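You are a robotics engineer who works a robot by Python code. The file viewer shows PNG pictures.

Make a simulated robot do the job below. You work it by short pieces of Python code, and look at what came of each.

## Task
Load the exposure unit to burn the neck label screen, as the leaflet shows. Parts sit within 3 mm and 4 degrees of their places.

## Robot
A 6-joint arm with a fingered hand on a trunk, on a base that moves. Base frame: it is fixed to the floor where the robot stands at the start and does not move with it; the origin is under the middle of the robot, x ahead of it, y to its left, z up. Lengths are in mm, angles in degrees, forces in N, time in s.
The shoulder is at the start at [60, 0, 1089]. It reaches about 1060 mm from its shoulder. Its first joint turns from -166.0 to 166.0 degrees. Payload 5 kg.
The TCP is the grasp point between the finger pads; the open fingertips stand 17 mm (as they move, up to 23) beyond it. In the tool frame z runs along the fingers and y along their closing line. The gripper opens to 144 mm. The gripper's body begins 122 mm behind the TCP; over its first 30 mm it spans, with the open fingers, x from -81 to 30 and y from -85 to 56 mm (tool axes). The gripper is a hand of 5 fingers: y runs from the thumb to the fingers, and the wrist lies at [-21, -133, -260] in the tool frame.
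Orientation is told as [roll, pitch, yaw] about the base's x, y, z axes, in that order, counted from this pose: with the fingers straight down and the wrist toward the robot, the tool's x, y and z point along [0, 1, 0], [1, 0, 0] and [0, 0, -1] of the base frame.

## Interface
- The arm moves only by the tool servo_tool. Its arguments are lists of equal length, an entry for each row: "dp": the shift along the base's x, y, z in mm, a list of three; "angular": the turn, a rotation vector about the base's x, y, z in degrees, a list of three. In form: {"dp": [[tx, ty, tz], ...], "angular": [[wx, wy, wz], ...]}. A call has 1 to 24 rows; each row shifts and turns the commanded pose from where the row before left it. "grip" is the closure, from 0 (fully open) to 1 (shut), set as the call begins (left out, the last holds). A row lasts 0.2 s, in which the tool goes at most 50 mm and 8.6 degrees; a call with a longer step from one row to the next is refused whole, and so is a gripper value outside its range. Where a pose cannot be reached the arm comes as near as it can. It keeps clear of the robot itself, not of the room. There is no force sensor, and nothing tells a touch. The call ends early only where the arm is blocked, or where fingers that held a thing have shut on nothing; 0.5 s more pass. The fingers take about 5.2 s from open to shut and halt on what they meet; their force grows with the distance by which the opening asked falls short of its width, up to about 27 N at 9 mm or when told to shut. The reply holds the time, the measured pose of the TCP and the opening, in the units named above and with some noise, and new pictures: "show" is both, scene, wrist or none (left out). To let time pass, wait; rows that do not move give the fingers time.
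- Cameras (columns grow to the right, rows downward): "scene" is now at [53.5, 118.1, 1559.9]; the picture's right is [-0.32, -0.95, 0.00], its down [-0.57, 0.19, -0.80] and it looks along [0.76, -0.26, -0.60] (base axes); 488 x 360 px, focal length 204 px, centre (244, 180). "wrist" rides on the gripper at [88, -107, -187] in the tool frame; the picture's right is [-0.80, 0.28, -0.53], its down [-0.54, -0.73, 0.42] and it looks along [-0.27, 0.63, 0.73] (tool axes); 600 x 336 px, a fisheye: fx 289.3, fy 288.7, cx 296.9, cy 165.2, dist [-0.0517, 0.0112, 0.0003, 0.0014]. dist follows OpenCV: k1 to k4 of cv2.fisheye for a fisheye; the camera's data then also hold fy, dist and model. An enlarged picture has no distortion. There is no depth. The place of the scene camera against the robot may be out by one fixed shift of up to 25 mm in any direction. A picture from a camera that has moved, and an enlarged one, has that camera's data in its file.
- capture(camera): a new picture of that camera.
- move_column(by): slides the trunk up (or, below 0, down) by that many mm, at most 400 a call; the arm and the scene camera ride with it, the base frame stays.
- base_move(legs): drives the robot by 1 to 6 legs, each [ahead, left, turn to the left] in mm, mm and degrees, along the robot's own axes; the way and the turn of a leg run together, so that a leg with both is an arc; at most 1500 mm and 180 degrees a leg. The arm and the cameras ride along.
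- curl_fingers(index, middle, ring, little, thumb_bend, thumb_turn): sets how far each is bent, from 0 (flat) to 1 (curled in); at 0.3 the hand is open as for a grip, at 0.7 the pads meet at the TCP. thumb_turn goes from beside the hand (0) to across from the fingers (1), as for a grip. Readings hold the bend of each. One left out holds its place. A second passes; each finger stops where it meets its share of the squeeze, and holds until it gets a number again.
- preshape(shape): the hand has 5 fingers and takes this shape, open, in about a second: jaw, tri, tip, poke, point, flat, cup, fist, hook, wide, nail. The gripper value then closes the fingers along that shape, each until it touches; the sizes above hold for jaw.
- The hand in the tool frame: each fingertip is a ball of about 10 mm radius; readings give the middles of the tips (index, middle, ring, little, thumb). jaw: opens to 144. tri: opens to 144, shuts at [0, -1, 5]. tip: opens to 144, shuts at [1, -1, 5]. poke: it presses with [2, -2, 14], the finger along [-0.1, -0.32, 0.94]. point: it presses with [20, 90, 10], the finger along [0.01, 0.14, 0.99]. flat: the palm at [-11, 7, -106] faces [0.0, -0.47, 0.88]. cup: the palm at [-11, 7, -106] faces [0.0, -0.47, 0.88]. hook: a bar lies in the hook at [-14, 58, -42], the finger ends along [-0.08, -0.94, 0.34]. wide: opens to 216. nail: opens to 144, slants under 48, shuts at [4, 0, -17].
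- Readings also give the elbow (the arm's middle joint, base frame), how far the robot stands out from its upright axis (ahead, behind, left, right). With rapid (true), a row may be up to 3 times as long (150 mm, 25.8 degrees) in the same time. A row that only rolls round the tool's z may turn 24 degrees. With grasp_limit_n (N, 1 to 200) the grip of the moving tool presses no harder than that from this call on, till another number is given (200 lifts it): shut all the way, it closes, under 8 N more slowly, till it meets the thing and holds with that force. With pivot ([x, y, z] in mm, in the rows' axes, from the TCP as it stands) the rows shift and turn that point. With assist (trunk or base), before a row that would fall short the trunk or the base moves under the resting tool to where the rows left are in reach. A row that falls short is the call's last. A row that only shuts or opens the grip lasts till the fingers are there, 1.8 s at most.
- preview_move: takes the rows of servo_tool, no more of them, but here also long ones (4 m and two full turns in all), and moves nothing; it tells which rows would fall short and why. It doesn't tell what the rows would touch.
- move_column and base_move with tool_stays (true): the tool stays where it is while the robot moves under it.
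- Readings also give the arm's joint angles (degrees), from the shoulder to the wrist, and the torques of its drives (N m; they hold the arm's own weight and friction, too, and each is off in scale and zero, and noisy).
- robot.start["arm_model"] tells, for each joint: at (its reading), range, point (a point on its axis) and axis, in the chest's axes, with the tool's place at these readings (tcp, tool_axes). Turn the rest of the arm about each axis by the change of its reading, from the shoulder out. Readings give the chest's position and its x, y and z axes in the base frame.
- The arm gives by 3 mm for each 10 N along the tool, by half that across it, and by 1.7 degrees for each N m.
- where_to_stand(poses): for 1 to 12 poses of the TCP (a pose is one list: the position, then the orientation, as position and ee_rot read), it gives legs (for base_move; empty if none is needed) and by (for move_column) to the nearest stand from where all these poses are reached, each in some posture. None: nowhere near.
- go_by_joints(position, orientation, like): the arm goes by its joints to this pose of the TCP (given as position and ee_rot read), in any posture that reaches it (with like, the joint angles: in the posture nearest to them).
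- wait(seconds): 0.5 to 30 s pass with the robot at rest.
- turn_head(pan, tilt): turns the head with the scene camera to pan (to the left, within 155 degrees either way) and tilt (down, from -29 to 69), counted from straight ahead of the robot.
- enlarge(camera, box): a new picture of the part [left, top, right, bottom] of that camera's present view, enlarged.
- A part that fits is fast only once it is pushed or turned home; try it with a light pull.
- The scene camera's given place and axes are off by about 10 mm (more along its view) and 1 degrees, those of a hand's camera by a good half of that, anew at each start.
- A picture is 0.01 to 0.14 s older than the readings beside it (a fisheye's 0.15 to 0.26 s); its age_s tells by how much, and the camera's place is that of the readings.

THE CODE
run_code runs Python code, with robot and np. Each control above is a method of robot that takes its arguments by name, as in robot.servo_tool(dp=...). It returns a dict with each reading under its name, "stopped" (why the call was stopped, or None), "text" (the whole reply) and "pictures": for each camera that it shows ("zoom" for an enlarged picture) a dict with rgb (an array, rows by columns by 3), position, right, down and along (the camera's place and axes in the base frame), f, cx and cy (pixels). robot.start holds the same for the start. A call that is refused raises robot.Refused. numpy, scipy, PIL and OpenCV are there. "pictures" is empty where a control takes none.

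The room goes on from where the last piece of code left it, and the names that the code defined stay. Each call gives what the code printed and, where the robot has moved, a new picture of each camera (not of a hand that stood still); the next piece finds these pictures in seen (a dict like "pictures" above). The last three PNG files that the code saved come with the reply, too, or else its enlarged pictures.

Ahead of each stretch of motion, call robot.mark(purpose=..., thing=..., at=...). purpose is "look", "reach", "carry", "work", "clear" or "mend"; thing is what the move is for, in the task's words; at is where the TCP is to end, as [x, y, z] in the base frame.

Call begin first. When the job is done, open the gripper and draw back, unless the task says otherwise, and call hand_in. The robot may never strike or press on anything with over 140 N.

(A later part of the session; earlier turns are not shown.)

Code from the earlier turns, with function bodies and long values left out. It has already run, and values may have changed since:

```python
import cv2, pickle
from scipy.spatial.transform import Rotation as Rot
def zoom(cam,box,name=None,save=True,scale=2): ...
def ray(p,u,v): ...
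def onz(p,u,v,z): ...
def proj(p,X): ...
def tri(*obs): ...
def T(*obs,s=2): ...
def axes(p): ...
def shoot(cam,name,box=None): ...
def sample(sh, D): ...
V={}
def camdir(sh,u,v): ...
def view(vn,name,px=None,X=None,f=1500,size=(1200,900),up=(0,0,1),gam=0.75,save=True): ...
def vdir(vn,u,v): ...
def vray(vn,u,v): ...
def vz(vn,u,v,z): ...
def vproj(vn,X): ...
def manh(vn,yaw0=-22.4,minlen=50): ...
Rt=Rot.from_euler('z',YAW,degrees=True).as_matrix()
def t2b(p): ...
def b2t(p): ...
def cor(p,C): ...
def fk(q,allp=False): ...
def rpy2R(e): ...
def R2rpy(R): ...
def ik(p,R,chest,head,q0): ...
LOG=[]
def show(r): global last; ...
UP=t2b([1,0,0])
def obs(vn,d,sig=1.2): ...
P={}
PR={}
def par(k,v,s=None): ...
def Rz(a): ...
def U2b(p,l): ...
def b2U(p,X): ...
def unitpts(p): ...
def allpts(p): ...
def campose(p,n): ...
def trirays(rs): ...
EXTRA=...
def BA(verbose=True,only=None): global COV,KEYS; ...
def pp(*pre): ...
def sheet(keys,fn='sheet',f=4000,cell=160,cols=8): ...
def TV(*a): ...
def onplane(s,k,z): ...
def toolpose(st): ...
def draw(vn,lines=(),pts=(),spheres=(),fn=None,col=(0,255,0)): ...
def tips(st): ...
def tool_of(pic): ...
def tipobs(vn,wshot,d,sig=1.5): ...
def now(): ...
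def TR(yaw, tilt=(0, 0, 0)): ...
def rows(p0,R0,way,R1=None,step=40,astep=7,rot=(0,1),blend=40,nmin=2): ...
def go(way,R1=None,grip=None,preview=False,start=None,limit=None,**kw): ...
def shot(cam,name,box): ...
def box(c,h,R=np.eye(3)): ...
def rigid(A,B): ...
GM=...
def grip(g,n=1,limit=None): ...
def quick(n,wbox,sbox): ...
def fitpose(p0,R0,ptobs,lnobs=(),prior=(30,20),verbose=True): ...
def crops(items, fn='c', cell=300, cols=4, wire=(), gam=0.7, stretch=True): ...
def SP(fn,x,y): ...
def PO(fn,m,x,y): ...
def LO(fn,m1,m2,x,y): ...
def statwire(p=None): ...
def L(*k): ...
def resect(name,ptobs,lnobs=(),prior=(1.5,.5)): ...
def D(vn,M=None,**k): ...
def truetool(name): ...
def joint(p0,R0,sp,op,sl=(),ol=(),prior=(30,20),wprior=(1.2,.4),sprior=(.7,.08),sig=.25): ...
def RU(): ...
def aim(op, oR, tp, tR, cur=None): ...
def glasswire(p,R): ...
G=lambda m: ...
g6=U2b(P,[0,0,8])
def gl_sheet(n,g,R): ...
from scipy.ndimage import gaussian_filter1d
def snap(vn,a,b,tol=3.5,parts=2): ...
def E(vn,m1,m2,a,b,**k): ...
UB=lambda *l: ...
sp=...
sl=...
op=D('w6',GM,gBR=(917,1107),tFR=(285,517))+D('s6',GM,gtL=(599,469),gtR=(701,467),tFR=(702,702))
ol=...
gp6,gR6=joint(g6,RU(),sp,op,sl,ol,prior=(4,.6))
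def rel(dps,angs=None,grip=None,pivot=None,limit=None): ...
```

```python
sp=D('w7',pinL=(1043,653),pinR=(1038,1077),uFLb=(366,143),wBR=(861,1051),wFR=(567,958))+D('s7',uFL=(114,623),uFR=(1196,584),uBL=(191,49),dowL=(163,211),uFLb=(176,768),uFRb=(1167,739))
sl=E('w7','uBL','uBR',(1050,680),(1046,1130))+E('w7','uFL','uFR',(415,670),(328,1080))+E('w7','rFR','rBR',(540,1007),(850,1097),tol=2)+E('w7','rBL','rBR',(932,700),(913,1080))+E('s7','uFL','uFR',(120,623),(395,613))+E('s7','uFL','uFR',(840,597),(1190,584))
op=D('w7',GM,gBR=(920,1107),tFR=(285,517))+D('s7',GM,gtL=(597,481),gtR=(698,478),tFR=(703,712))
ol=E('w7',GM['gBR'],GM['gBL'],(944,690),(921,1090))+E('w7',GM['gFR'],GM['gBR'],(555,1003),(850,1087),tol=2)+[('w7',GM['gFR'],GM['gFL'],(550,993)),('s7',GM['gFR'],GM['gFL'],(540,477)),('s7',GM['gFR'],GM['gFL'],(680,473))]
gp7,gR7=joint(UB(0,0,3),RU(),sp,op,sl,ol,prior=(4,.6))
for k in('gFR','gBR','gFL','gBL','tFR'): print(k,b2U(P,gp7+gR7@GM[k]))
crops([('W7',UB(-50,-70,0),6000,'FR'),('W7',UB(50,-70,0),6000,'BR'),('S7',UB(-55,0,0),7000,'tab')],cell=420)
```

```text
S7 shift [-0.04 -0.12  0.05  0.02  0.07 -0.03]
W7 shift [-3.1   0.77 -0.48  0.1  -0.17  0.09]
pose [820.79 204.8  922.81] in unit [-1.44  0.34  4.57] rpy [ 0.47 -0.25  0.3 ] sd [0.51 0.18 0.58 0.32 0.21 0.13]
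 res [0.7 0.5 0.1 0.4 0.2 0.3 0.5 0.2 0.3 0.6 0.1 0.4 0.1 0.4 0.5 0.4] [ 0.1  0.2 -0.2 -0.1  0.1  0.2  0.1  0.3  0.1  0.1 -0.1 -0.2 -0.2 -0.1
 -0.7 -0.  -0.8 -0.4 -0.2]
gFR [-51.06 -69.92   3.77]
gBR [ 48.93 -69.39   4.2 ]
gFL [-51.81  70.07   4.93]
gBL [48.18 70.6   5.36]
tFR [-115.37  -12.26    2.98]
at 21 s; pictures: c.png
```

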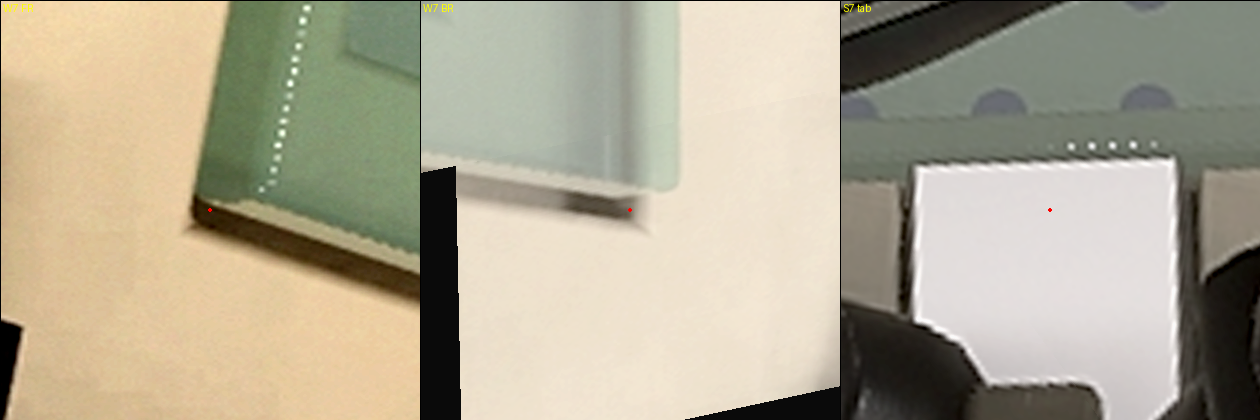

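```python
rel([[.5,-.3,-.7],[.3,-.1,-1.3],[0,0,-1.3],[0,0,-.7]],[[-.15,0,-.15],[-.1,0,-.1],[0,0,0],[0,0,0]])
quick('8',[250,190,430,336],[135,250,250,310])
view('w8','W8',px=(335,250),f=1500,size=(1300,1150),up=None,gam=.8)
crops([('W8',UB(-50,-70,0),6000,'FR'),('W8',UB(50,-70,0),6000,'BR'),('S8',UB(-55,0,0),7000,'tab')],cell=420)
```

```text
stop None t 22.4 pos [747.1, -71.0, 937.6] tab [721.5 206.5 937.6] rot [-4.5, -3.5, 66.8] w 7.2 tri
  q [1.8, -19.3, 0.0, 132.5, 20.8, 81.4, -131.5] tq [-0.24, -8.51, 0.55, -14.05, 2.43, -0.13, -0.28] chest [343.5, -66.2, 968.9] base [345.1, -65.1, -20.9]
  tips [[12.5, 11.2, 4.0], [-13.2, 12.7, 4.5], [-35.2, -5.7, -92.6], [-51.2, -8.1, -100.0], [-0.1, -14.9, 3.7]] bend [0.69, 0.69, 1.0, 1.0, 0.67, 1.0]
  cam-derived [720.42 205.22 937.37]
at 22 s; pictures: scene, wrist, w8.png, c.png
```

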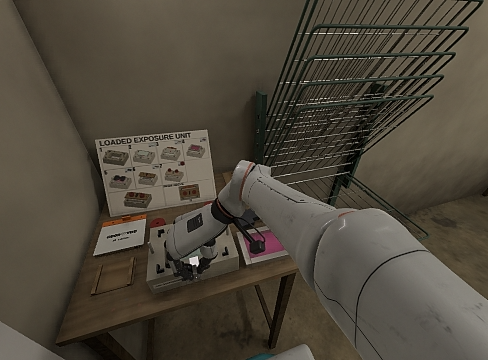

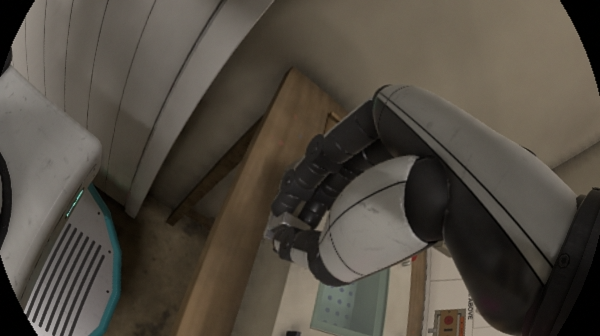

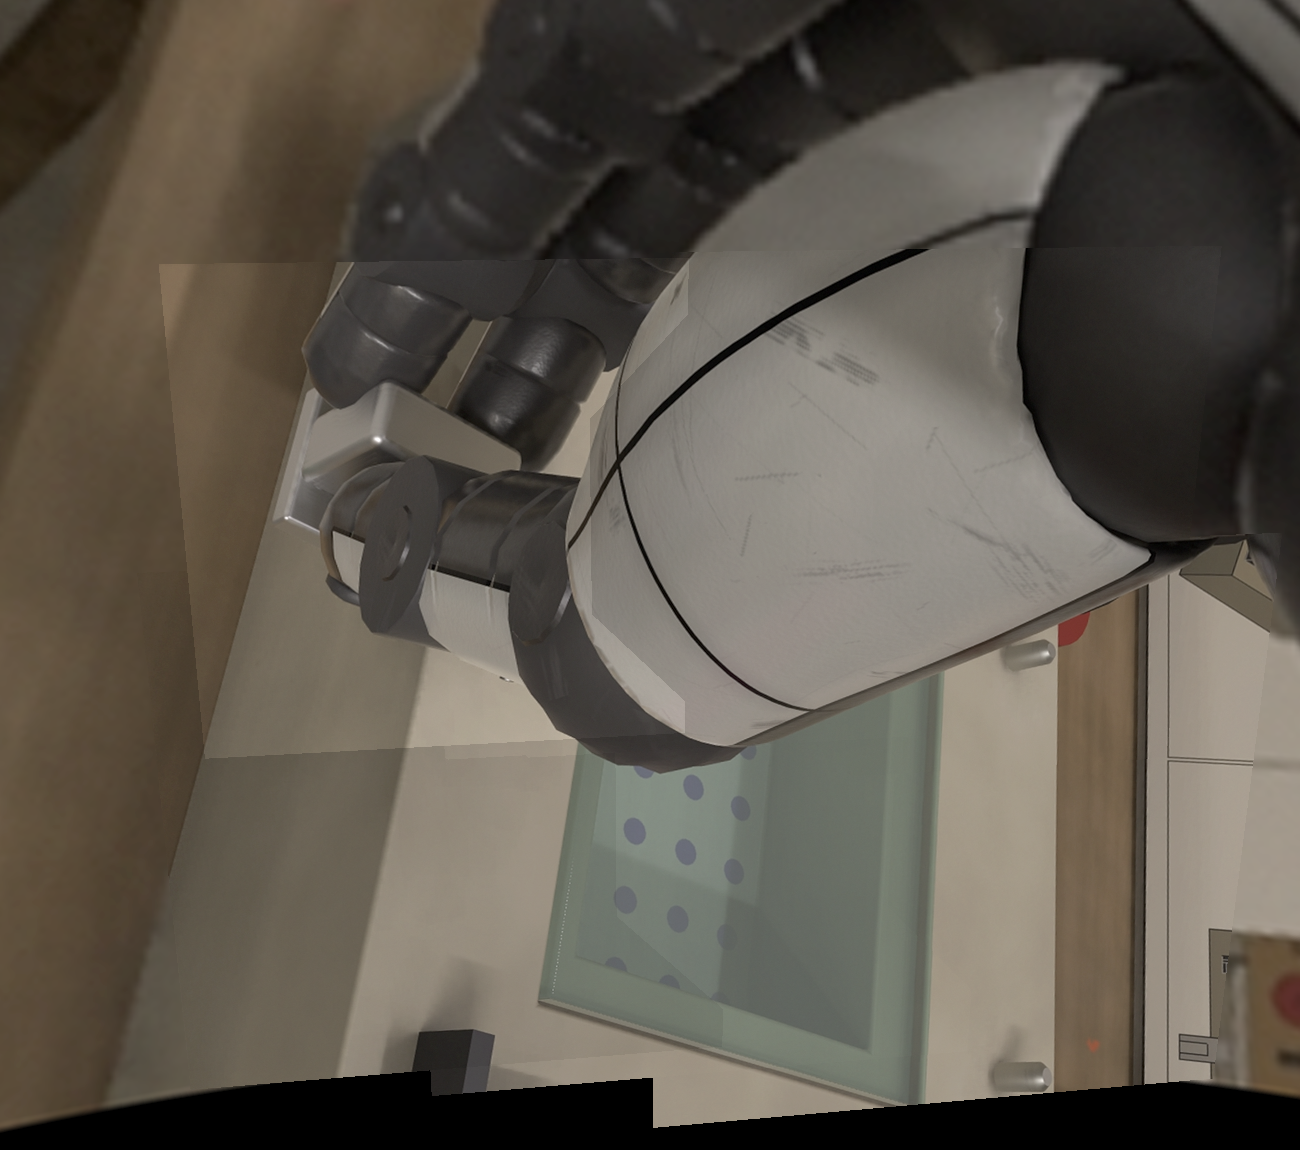

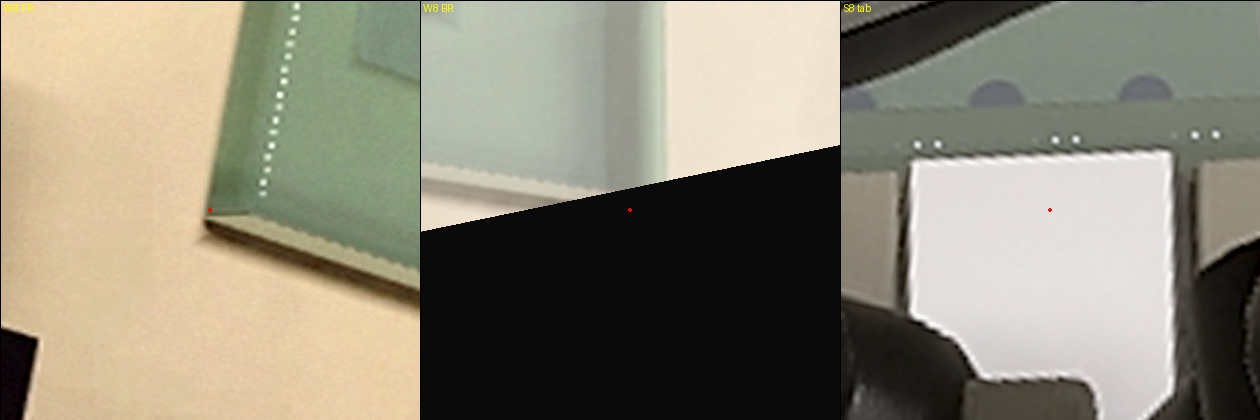

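```python
rel([[0,-.5,.8],[0,-.6,.4],[0,-.5,0],[0,0,-1]],[[-.2,0,-.1],[-.2,0,-.05],[-.1,0,0],[0,0,0]])
quick('9',[225,130,470,336],[135,250,250,310])
view('w9','W9',px=(335,250),f=1500,size=(1300,1150),up=None,gam=.8)
crops([('W9',UB(-50,-70,0),6000,'FR'),('W9',UB(50,-70,0),6000,'BR'),('S9',UB(-55,0,0),7000,'tab')],cell=420)
```

```text
stop None t 23.3 pos [746.0, -71.9, 937.0] tab [720.8 205.3 937. ] rot [-4.6, -3.0, 66.3] w 7.3 tri
  q [1.6, -19.7, 0.0, 132.6, 20.5, 80.9, -130.5] tq [1.32, -7.47, 0.4, -13.42, 1.64, -0.35, -0.36] chest [343.8, -66.0, 968.9] base [345.2, -65.0, -20.9]
  tips [[12.5, 11.2, 4.0], [-13.2, 12.7, 4.5], [-35.2, -5.7, -92.6], [-51.2, -8.1, -100.0], [-0.1, -14.9, 3.7]] bend [0.69, 0.69, 1.0, 1.0, 0.67, 1.0]
  cam-derived [721.51 205.27 938.34]
at 23 s; pictures: scene, wrist, w9.png, c.png
```

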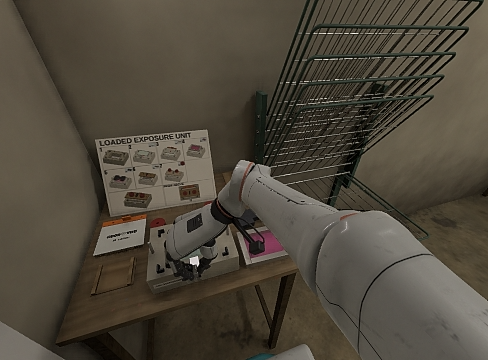

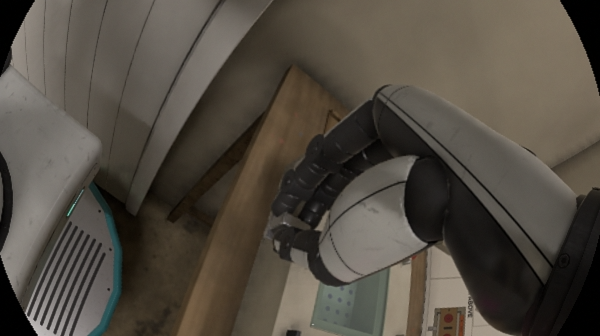

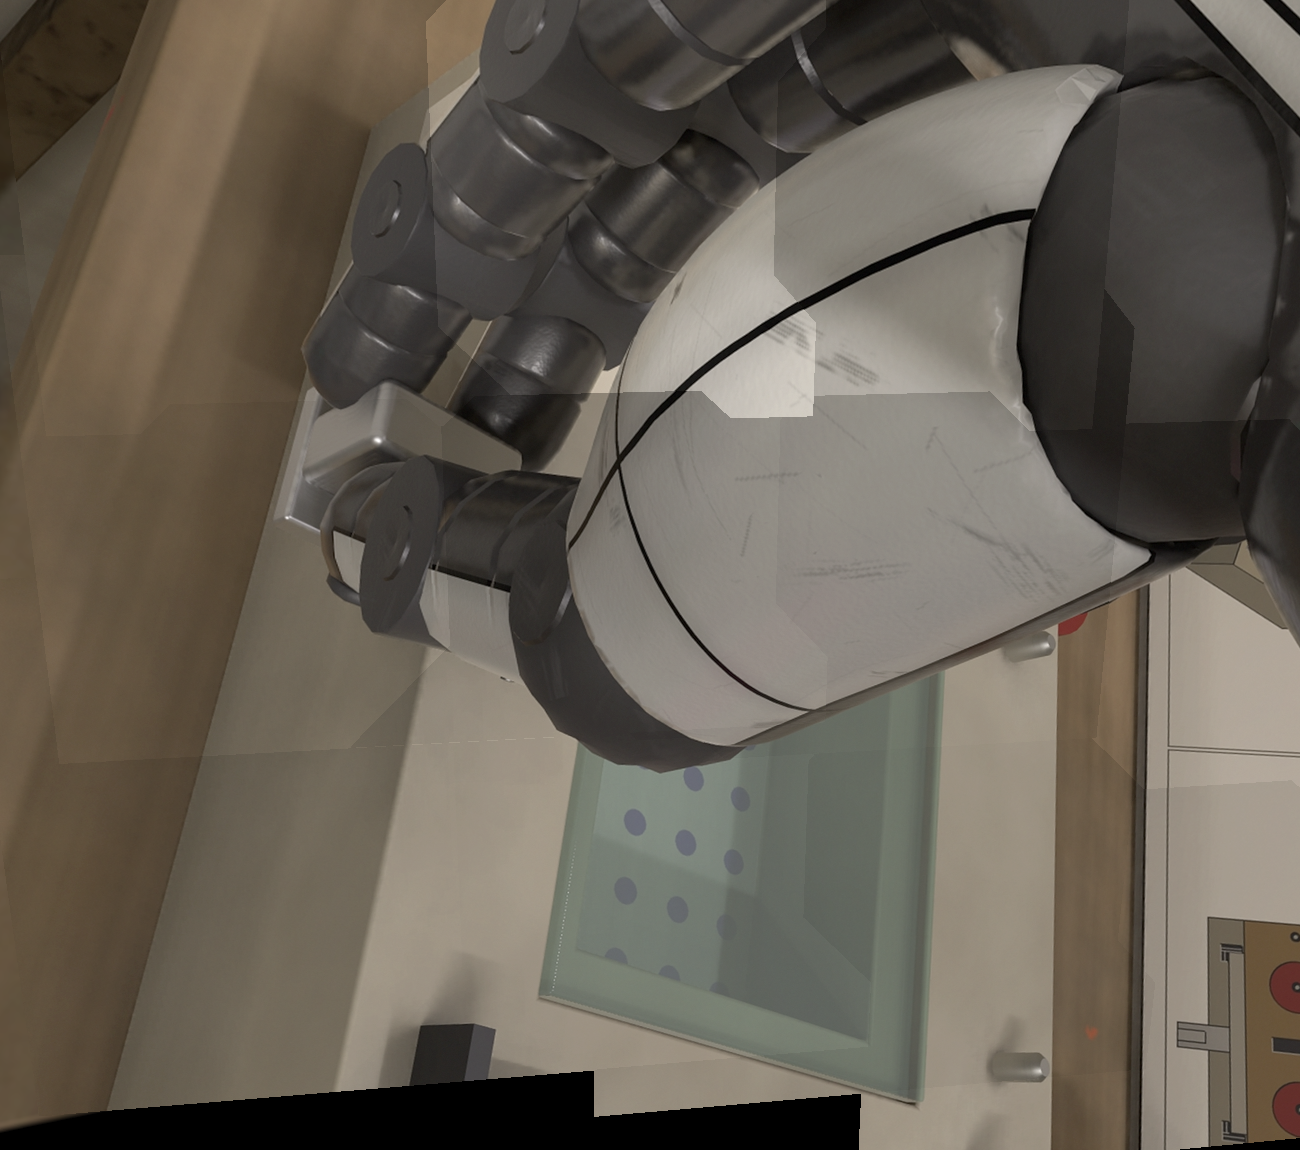

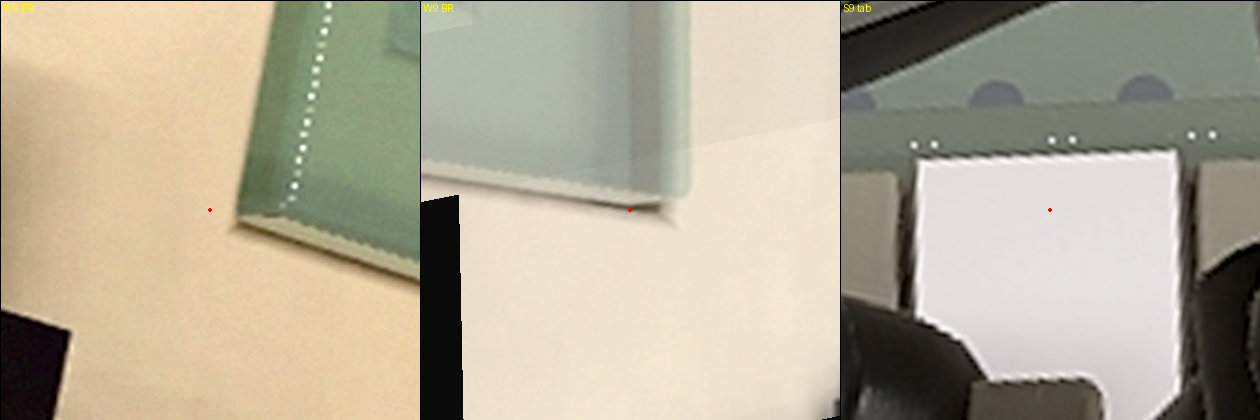

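```python
view('s9','S9',X=U2b(P,[-40,0,0]),f=2700,size=(1300,900),up=UP,gam=.8)
sp=D('w9',pinL=(1052,643),pinR=(1045,1067),uFLb=(372,128),wBR=(869,1042),wFR=(576,949))+[PO('c','sBL',897,173),PO('c','sBR',1198,162)]
sl=E('w9','uBL','uBR',(1058,680),(1052,1130))+E('w9','uFL','uFR',(423,670),(336,1080))+E('w9','uFLb','uFRb',(262,550),(110,1100))
op=D('w9',GM,gBR=(921,1101),tFR=(286,517))+[PO('c',GM['gtL'],917,158),PO('c',GM['gtR'],1176,152)]
ol=E('w9',GM['gBR'],GM['gBL'],(944,690),(922,1090))+E('w9',GM['gFR'],GM['gBR'],(560,999),(850,1081),tol=2)+[('w9',GM['gFR'],GM['gFL'],(552,993)),LO('c',GM['gFR'],GM['gFL'],1060,141)]
gp9,gR9=joint(UB(0,0,1),RU(),sp,op,sl,ol,prior=(3,1),wprior=(2,.6))
for k in('gFR','gBR','gFL','gBL','tFR'): print(k,b2U(P,gp9+gR9@GM[k]))
p,R=truetool('W9');print(b2U(P,np.array(LOG[-1]['fingertips'])@R.T+p))
```

```text
S9 shift [-0.21 -0.14 -0.11 -0.02  0.03 -0.01]
W9 shift [-2.01  0.21 -1.13 -0.13 -0.14 -0.06]
pose [821.69 204.43 920.89] in unit [-0.54 -0.03  2.65] rpy [ 0.47 -0.17  0.28] sd [0.62 0.19 0.69 0.37 0.26 0.19]
 res [0.5 0.3 0.2 0.5 0.2 0.2 0.1 0.3 0.6 0.  0.3] [ 0.1  0.2  0.   0.   0.   0.1  0.  -0.2 -0.1 -0.2 -0.4 -0.6]
gFR [-50.2  -70.27   1.93]
gBR [ 49.8  -69.78   2.22]
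gFL [-50.88  69.72   3.08]
gBL [49.12 70.21  3.37]
tFR [-114.48  -12.57    1.22]
[[-113.84   12.42   14.54]
 [ -88.15   12.77   16.19]
 [ -75.07  -11.06  113.72]
 [ -59.85  -14.53  122.26]
 [-102.41  -14.21   14.56]]
at 23 s; pictures: s9.png
```

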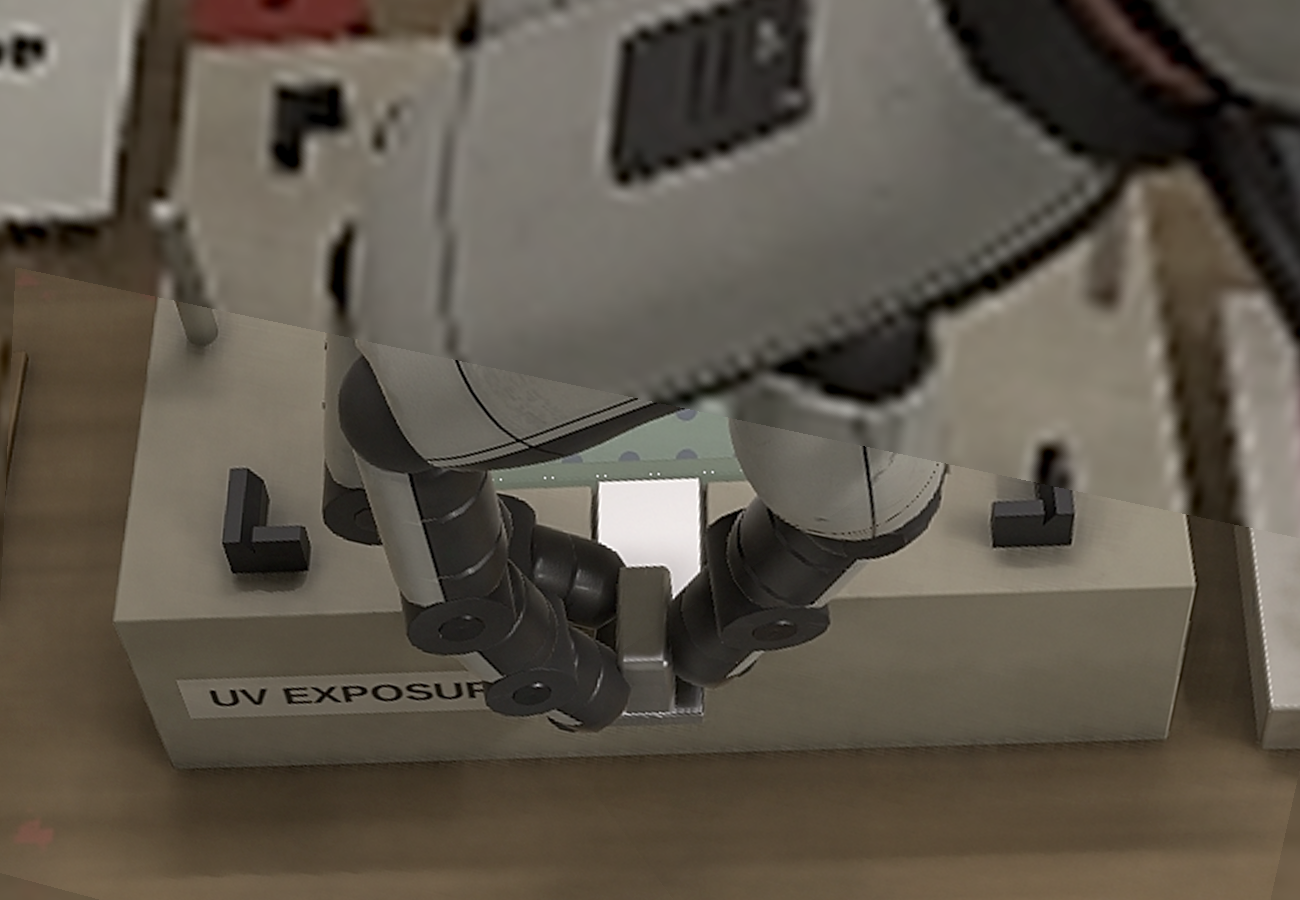

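```python
def intool(name,Xp):
    p,R=truetool(name);return ((np.array(Xp)-p)@R).round(1)
def ontoolx(name,vn,px,x):
    p,R=truetool(name);o,d=vray(vn,*px);o=(o-p)@R;d=d@R;return (o+d*(x-o[0])/d[0]).round(1)
for k,(a,b) in dict(DIP=((531,692),(387,207)),PIP=((461,627),(525,20)),thIP=((776,629),(399,535))).items():
    Xp,e=trirays([vray('s9',*a),vray('w9',*b)]);print(k,intool('W9',Xp),e)
print('PIP back',ontoolx('W9','s9',(407,627),22),'MCP back',ontoolx('W9','s9',(339,405),12),'little',ontoolx('W9','s9',(323,500),-35))
print('open43: DIP',ontoolx('W2','s2a',(156,803),22),'PIP',ontoolx('W2','s2a',(62,757),22),'back',ontoolx('W2','s2a',(22,750),22))
print('S4 MCP back',ontoolx('W4','s4',(14,545),12))
X=allpts(P)
for k in('lfL','lfR','lfTL','fh1','fh2','fBL','fBR','fFL','fFR'): print(k,b2t(X[k]))
nl=np.cross(X['lfR']-X['lfL'],X['lfTL']-X['lfL']);nl/=np.linalg.norm(nl);print(b2t(nl))
```

```text
DIP [ 24.8  22.  -14.6] [0.3, 0.3]
PIP [ 27.1  34.3 -47.7] [0.3, 0.3]
thIP [ 14.2 -29.4 -26.7] [0.1, 0.1]
PIP back [ 22.   46.6 -37.8] MCP back [  12.    53.8 -107.1] little [-35.   75.4   9.7]
open43: DIP [22.  46.3 -7.9] PIP [ 22.   57.9 -40. ] back [ 22.   66.3 -46.9]
S4 MCP back [  12.    54.  -116.4]
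lfL [1095.86  502.06  853.43]
lfR [1075.19   81.79  853.44]
lfTL [1249.16  496.12 1112.81]
fh1 [1046.84  480.33  864.25]
fh2 [1046.89  382.1   864.23]
fBL [1057.61  515.21  864.34]
fBR [1057.93  365.23  863.8 ]
fFL [913.73 515.47 861.23]
fFR [914.12 365.36 860.82]
[-0.86  0.04  0.51]
at 23 s; pictures: none, as the robot has not moved
```

```python
robot.mark(purpose='clear',thing='glass plate',at=LOG[-1]['position'])
grip(0.8)
quick('10',[225,130,470,336],[135,250,250,310])
view('w10','W10',px=(335,250),f=1500,size=(1300,1150),up=None,gam=.8)
crops([('W10',UB(-50,-70,0),6000,'FR'),('W10',UB(50,-70,0),6000,'BR'),('S10',UB(-55,0,0),7000,'tab')],cell=420)
```

```text
stop None t 24.8 pos [746.1, -72.1, 934.1] tab [721.  205.1 934.1] rot [-4.5, -2.7, 66.3] w 29.3 tri
  q [1.5, -19.3, 0.0, 132.6, 20.5, 80.6, -130.6] tq [0.55, -9.0, 0.89, -13.87, 2.11, 1.29, 0.03] chest [344.0, -66.3, 968.9] base [345.2, -65.1, -20.9]
  tips [[13.1, 24.3, 5.2], [-12.0, 27.3, 5.2], [-35.5, -9.1, -79.9], [-52.5, -11.1, -89.7], [-0.2, -25.8, 4.7]] bend [0.62, 0.61, 0.96, 0.97, 0.63, 1.0]
  cam-derived [721.94 203.63 932.92]
at 25 s; pictures: scene, wrist, w10.png, c.png
```

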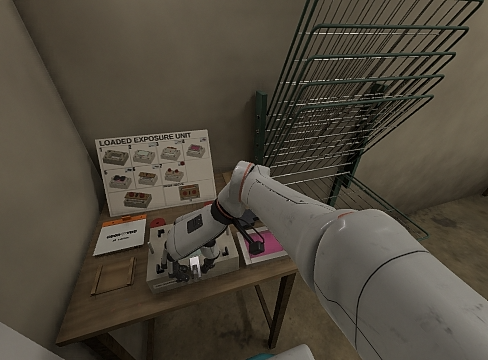

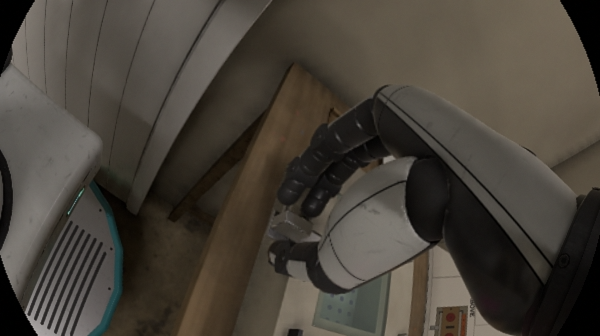

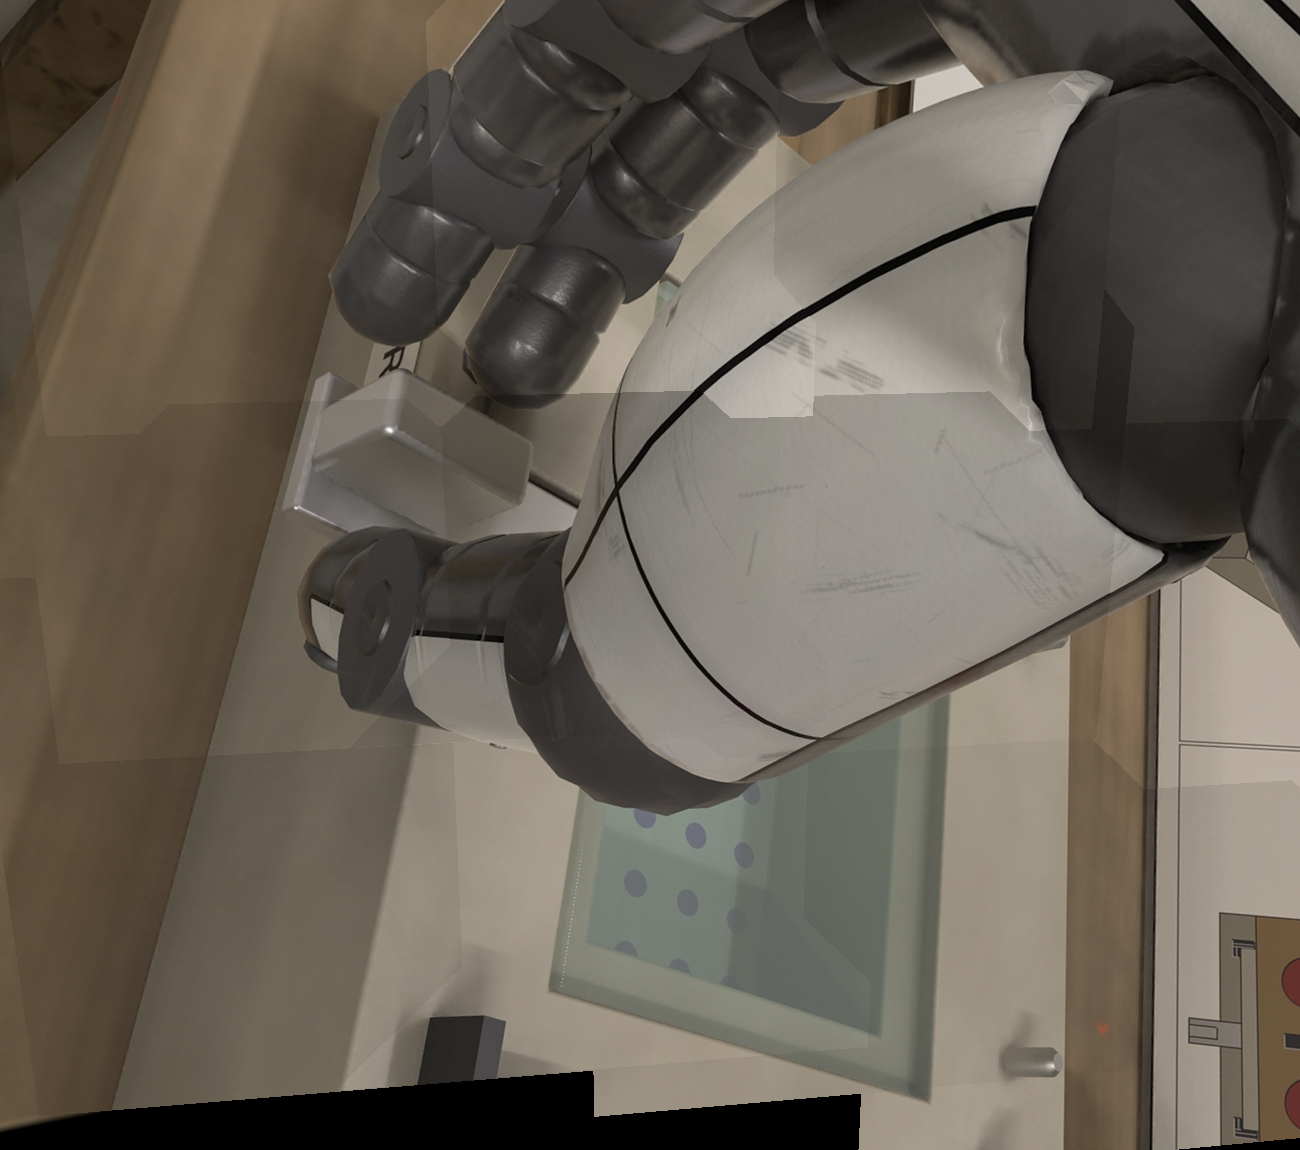

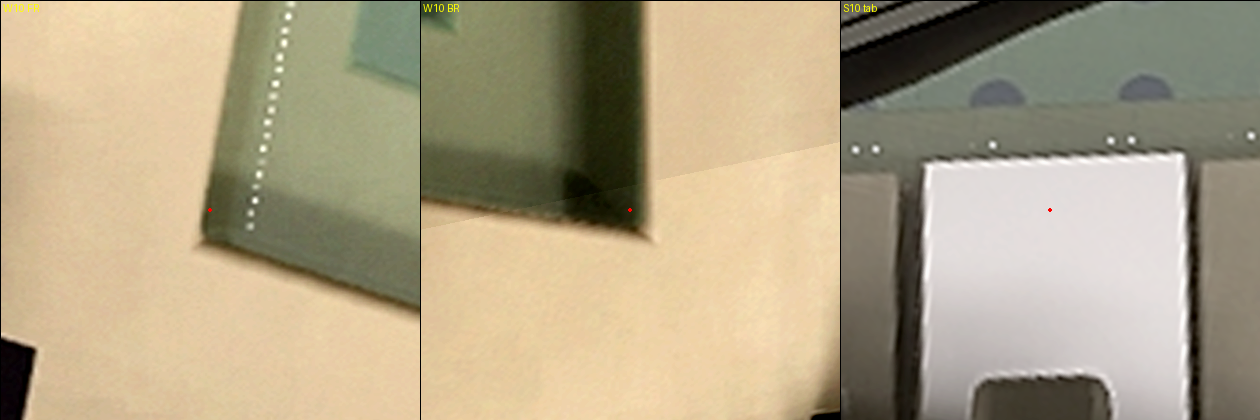

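```python
def avgR(*Rs): return Rot.from_matrix(np.array(Rs)).mean().as_matrix()
a,b=toolpose(LOG[-1]),LOG[-1]['cam'];CMD=[(a[0]+b[0])/2,avgR(a[1],b[1])];RES=[np.zeros(6)]
def servo(dp,an,free=False,**kw):
    dp=np.array(dp,float);an=np.array(an,float);kw={k:v for k,v in kw.items() if v is not None}
    for i in range(0,len(dp),24):
        r=robot.servo_tool(dp=dp[i:i+24].tolist(),angular=an[i:i+24].tolist(),**(kw if i==0 else {}))
        for d,w in zip(dp[i:i+24],an[i:i+24]): CMD[0]=CMD[0]+d;CMD[1]=Rot.from_rotvec(np.radians(w)).as_matrix()@CMD[1]
        if r['stopped']: print('STOPPED',r['text']);break
    show(r);LOG[-1]['cam']=now();a,b=toolpose(LOG[-1]),LOG[-1]['cam']
    e=np.r_[(a[0]+b[0])/2-CMD[0],Rot.from_matrix(CMD[1].T@avgR(a[1],b[1])).as_rotvec()]
    print('  cmd',b2t(CMD[0]),'read-cmd',b2t(a[0]-CMD[0]),'cam-cmd',b2t(b[0]-CMD[0]),'rot',b2t(np.degrees(CMD[1]@e[3:])))
    if free and not r['stopped']:
        RES.append(e);k=1/min(len(RES),6);CMD[0]=CMD[0]+k*e[:3];CMD[1]=CMD[1]@Rot.from_rotvec(k*e[3:]).as_matrix()
    LOG[-1]['cmd']=(CMD[0].copy(),CMD[1].copy());return r
def go(way,R1=None,grip=None,preview=False,limit=None,free=False,**kw):
    dp,an=rows(CMD[0],CMD[1],way,R1,**kw)
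    if preview:
        m=int(np.ceil(len(dp)/24));idx=np.arange(0,len(dp),m)
        print(len(dp),'rows',robot.preview_move(dp=np.add.reduceat(dp,idx).tolist(),angular=np.add.reduceat(an,idx).tolist())['text'].split('\n')[0]);return dp,an
    return servo(dp,an,free,grip=grip,grasp_limit_n=limit)
def rel(dps,angs=None,grip=None,limit=None): return servo(t2b(dps),t2b(angs if angs is not None else np.zeros((len(dps),3))),grip=grip,grasp_limit_n=limit)
def grip(g,n=1,limit=None): return servo(np.zeros((n,3)),np.zeros((n,3)),grip=g,grasp_limit_n=limit)
def aim(op,oR,tp,tR):
    A=tR@oR.T;return tp+A@(CMD[0]-op),A@CMD[1]
tg=t2b([1046.5,431.2,912])
robot.mark(purpose='reach',thing='film positive, by the fin on its orange bar',at=tg.tolist())
go([CMD[0]+[0,0,95],t2b([1040,428,1000]),tg],TR(0),grip=.82,step=36,blend=60,rot=(.08,.85),free=True)
quick('11',[90,60,400,336],[60,190,290,320])
fin=(X['fh1']+X['fh2'])/2
view('w11','W11',X=fin+t2b([-40,0,0]),f=1300,size=(1300,1000),up=UP,gam=.7);draw('w11',pts=[X[k] for k in X if k[0] in 'fl'])
view('s11','S11',X=t2b([900,300,880]),f=1900,size=(1300,900),up=UP,gam=.7);_=draw('s11',pts=[X[k] for k in X if k[0] in 'flud'])
```

```text
stop None t 29.5 pos [1133.5, 21.0, 912.3] tab [1047.7  433.1  912.3] rot [0.0, 0.0, -21.3] w 24.7 tri
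  q [-33.7, 29.9, 0.0, 77.0, -42.5, 52.1, 36.0] tq [0.04, -32.01, 0.25, -16.12, -1.32, -1.58, 0.07] chest [346.0, -63.9, 968.5] base [345.2, -65.1, -20.9]
  tips [[12.4, 23.3, 5.6], [-12.6, 23.0, 5.8], [-34.5, -9.7, -79.2], [-51.4, -10.8, -87.7], [-0.3, -24.1, 5.7]] bend [0.63, 0.63, 0.95, 0.96, 0.64, 1.0]
  cmd [1046.5  431.2  912. ] read-cmd [1.19 1.94 0.3 ] cam-cmd [1.39 1.17 0.9 ] rot [-0.01  0.01  0.03]
at 29 s; pictures: scene, wrist, w11.png, s11.png
```

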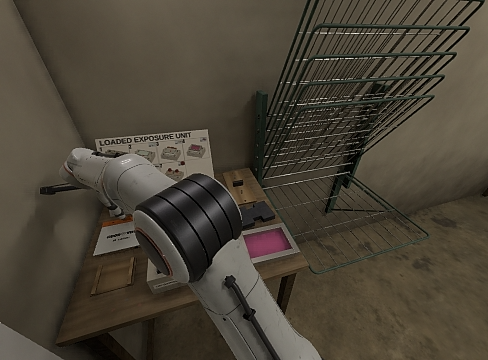

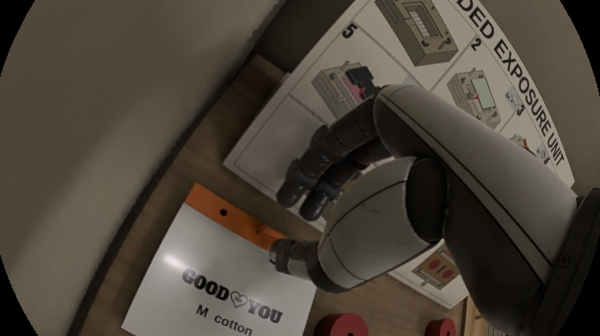

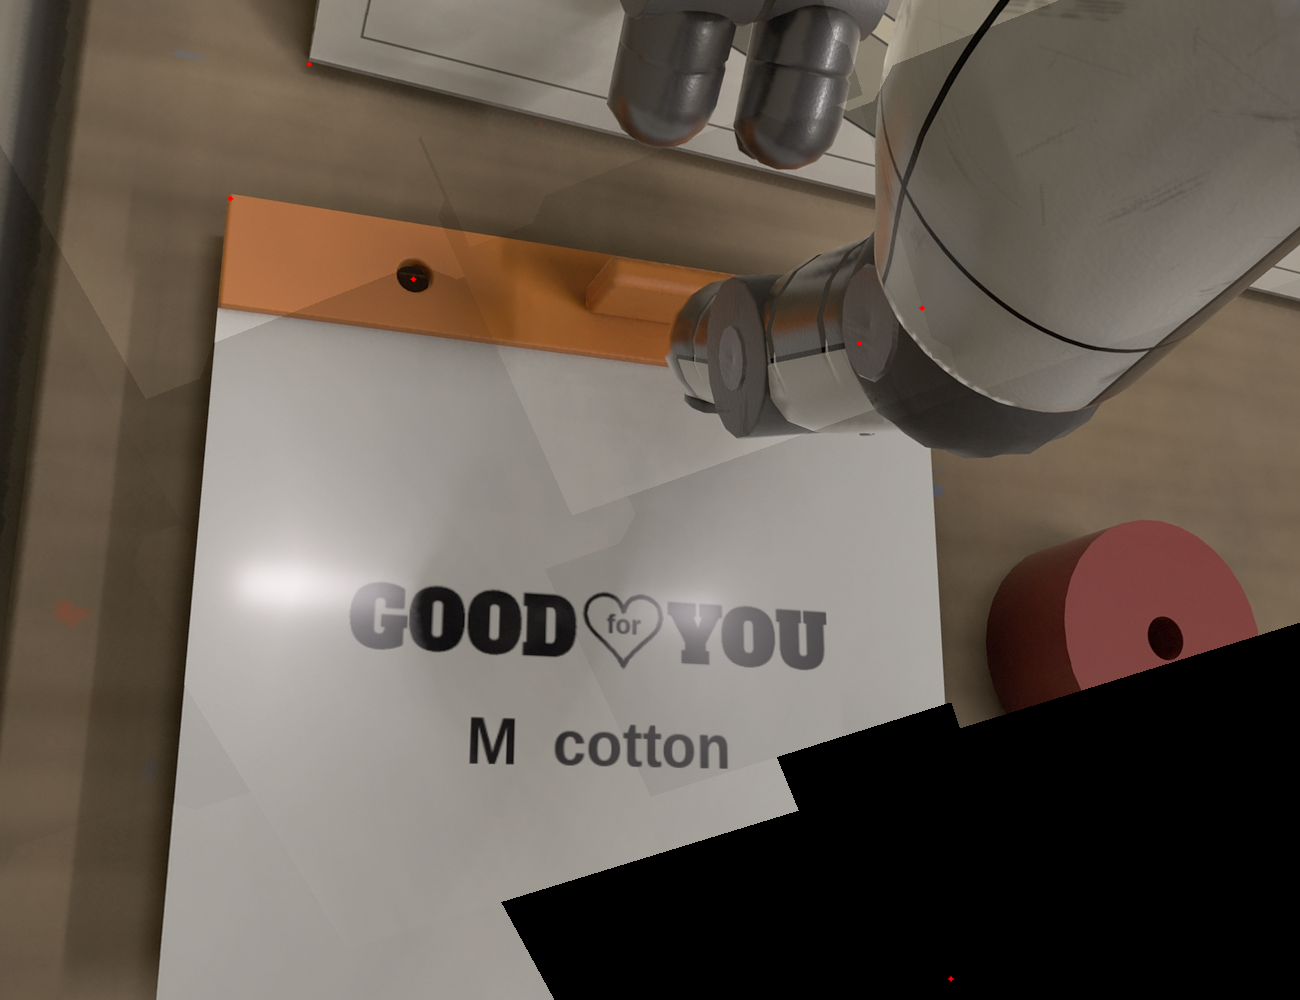

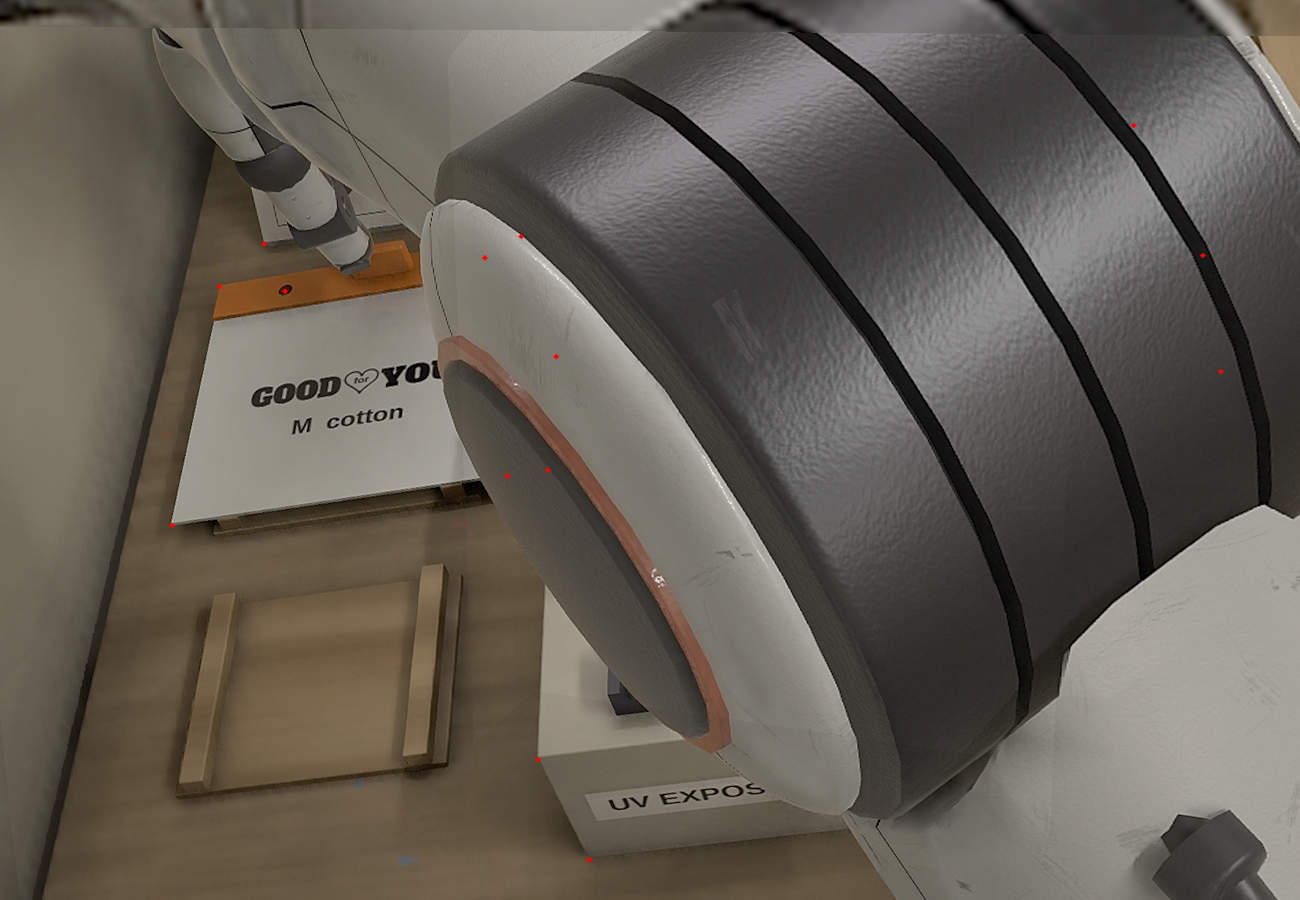

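```python
zs=861.2
tmp={k:vz('w11',*q,zs) for k,q in dict(heart=(623,667),M=(470,764),n=(727,768),U=(826,611)).items()}
its=[('W11',X[k],3000,k) for k in('fFL','fBL','fh1','WL','WR','lfR','lfL')]+[('W11',tmp[k],3000,k) for k in tmp]
for s,f in (('W1',6500),('W2',5500),('W0',8000)): its+=[(s,tmp[k],f,k) for k in tmp]
crops(its,cell=200,cols=6)
```

```text
at 29 s; pictures: c.png
```

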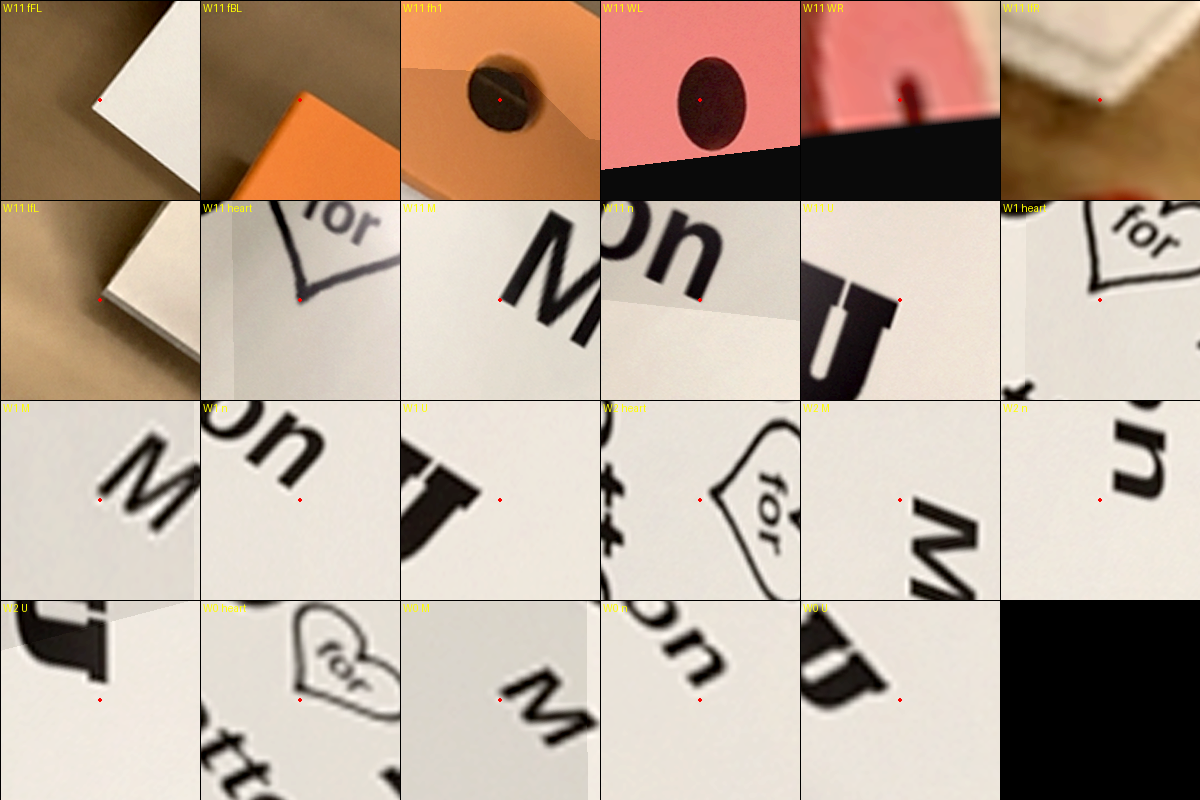

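```python
def cobs(fn,lst,sig=2):
    for k,x,y in lst:
        vn,q=SP(fn,x,y);obs(vn,{k:q},sig)
def loose(n,r=.12,t=.8):
    for i in range(3): par(f'{n}.r{i}',0,r);par(f'{n}.t{i}',0,t)
loose('W11')
cobs('c',[('fFL',92,107),('fBL',303,91),('fh1',506,92),('WL',712,103.5),('lfL',106,290),('fheart',301,300),('fM',501,300),('fn',699,299),('fU',899,301)],1.5)
cobs('c',[('fheart',1091,291),('fM',99,493),('fn',293,488),('fU',480,492),('fheart',711,494),('fM',914,497),('fn',1114,494),('fU',107,683),('fheart',297,691),('fM',501,691),('fn',703,688),('fU',889,687)],2.5)
EXTRA.append(lambda p:[(p[a+'.z']-p['fheart.z'])/.15 for a in('fM','fn','fU','fFL','fFR')]+[(p[a+'.z']-p['fh1.z'])/.2 for a in('fBL','fBR')])
BA(False);BA();pp('');pp('wrist','W11');X=allpts(P)
fo=(X['fh1']+X['fh2'])/2;d=b2t(X['fh1']-X['fh2']+X['fBL']-X['fBR']+X['fFL']-X['fFR']);fa=np.degrees(np.arctan2(-d[0],d[1]));fR=Rt@Rz(fa)
FM={k:(X[k]-fo)@fR for k in X if k[0]=='f'}
print(b2t(fo),fa)
for k in FM: print(k,FM[k])
P_=dict(P);p,R=truetool('W11');print('true tcp',b2t(p),'cmd',b2t(CMD[0]),R2rpy(R),R2rpy(CMD[1]))
print('WL',b2t(X['WL']),'WR',b2t(X['WR']))
```

```text
cost 56.1 n 228 worst [(2.2, 'W0', 'sFL'), (1.8, 'S2', 'sBL'), (1.6, 'W11', 'fn'), (1.6, 'S1', 'cFR'), (1.6, 'S0', 'gFL'), (1.5, 'W2', 'gBR')]
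ux=822.34±0.66, uy=204.49±0.50, uz=918.34±0.99, ua=0.02±0.11, zt=848.78±1.05, uf=-84.88±0.16, ub=99.88±0.23, uw=124.99±0.05, rl=50.84±0.11, rw=71.04±0.12, sw=13.89±0.11, wl=40.09±0.13, ww=60.31±0.13, rd=5.02±0.29, dw=112.26±0.19, dh=46.75±0.36, px=78.92±0.42, pl=40.27±0.30, pr=-57.77±0.26, ph=12.08±0.89
wrist.r0=-0.38±0.11, wrist.t0=0.95±0.73, wrist.r1=-0.02±0.10, wrist.t1=0.70±0.72, wrist.r2=0.19±0.10, wrist.t2=1.70±1.06, W11.r0=-0.01±0.11, W11.t0=-0.34±0.65, W11.r1=-0.09±0.11, W11.t1=0.51±0.67, W11.r2=-0.04±0.09, W11.t2=0.92±0.67
[1046.87  431.36  864.32] 0.013452170547134486
fBR [ 10.72 -66.13   0.  ]
fFR [-133.77  -66.28   -2.03]
fh2 [ -0.   -49.09  -0.02]
fBL [10.67 84.    0.04]
fh1 [ 0.   49.09  0.02]
fFL [-133.71   83.92   -2.04]
fn [-91.9  -16.47  -2.02]
fU [-60.18 -38.84  -2.01]
fM [-92.24  34.14  -1.97]
fheart [-73.43   5.04  -2.01]
true tcp [1047.88  432.35  911.66] cmd [1047.14  431.98  912.3 ] [  0.01   0.08 -21.37] [ -0.01   0.   -21.38]
WL [983.31 318.68 876.82] WR [1022.16  118.59  876.82]
at 29 s; pictures: none, as the robot has not moved
```

```python
tg=t2b([1047.3,430.9,880.9])
robot.mark(purpose='reach',thing='film positive, by the fin on its orange bar',at=tg.tolist())
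go([tg],TR(0),step=12,free=True)
grip(1.0)
quick('12',[100,140,370,336],None)
view('w12','W12',X=fo+t2b([-50,10,0]),f=1100,size=(1300,1000),up=UP,gam=.7);_=draw('w12',pts=[X[k] for k in X if k[0] in 'flW'])
```

```text
stop None t 30.6 pos [1133.0, 19.4, 881.7] tab [1047.8  431.5  881.7] rot [0.0, 0.0, -21.3] w 24.7 tri
  q [-33.6, 31.1, 0.0, 79.6, -43.3, 48.2, 39.7] tq [0.46, -29.68, 0.6, -15.84, -1.04, -1.36, -0.05] chest [345.9, -63.9, 968.5] base [345.2, -65.1, -20.9]
  tips [[12.4, 23.3, 5.6], [-12.6, 23.0, 5.8], [-34.5, -9.7, -79.2], [-51.4, -10.8, -87.7], [-0.3, -24.1, 5.7]] bend [0.63, 0.63, 0.95, 0.96, 0.64, 1.0]
  cmd [1047.3  430.9  880.9] read-cmd [0.51 0.57 0.8 ] cam-cmd [-0.29  1.69  0.99] rot [0.02 0.04 0.09]
stop None t 32.3 pos [1132.7, 19.7, 881.0] tab [1047.4  431.6  881. ] rot [0.0, -0.1, -21.5] w 6.7 tri
  q [-33.6, 31.0, 0.0, 79.8, -43.4, 48.1, 40.0] tq [0.34, -29.48, 0.72, -15.22, -1.08, -1.28, -0.03] chest [345.8, -63.9, 968.5] base [345.2, -65.1, -20.9]
  tips [[12.3, 12.0, 5.4], [-13.2, 16.7, 4.5], [-35.0, -10.7, -86.1], [-51.3, -9.9, -94.5], [-0.4, -8.8, 3.1]] bend [0.69, 0.67, 0.99, 1.0, 0.69, 1.0]
  cmd [1047.34  431.28  881.2 ] read-cmd [ 0.08  0.36 -0.2 ] cam-cmd [-0.3   0.67  0.45] rot [ 0.02 -0.07 -0.09]
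at 32 s; pictures: scene, wrist, w12.png
```

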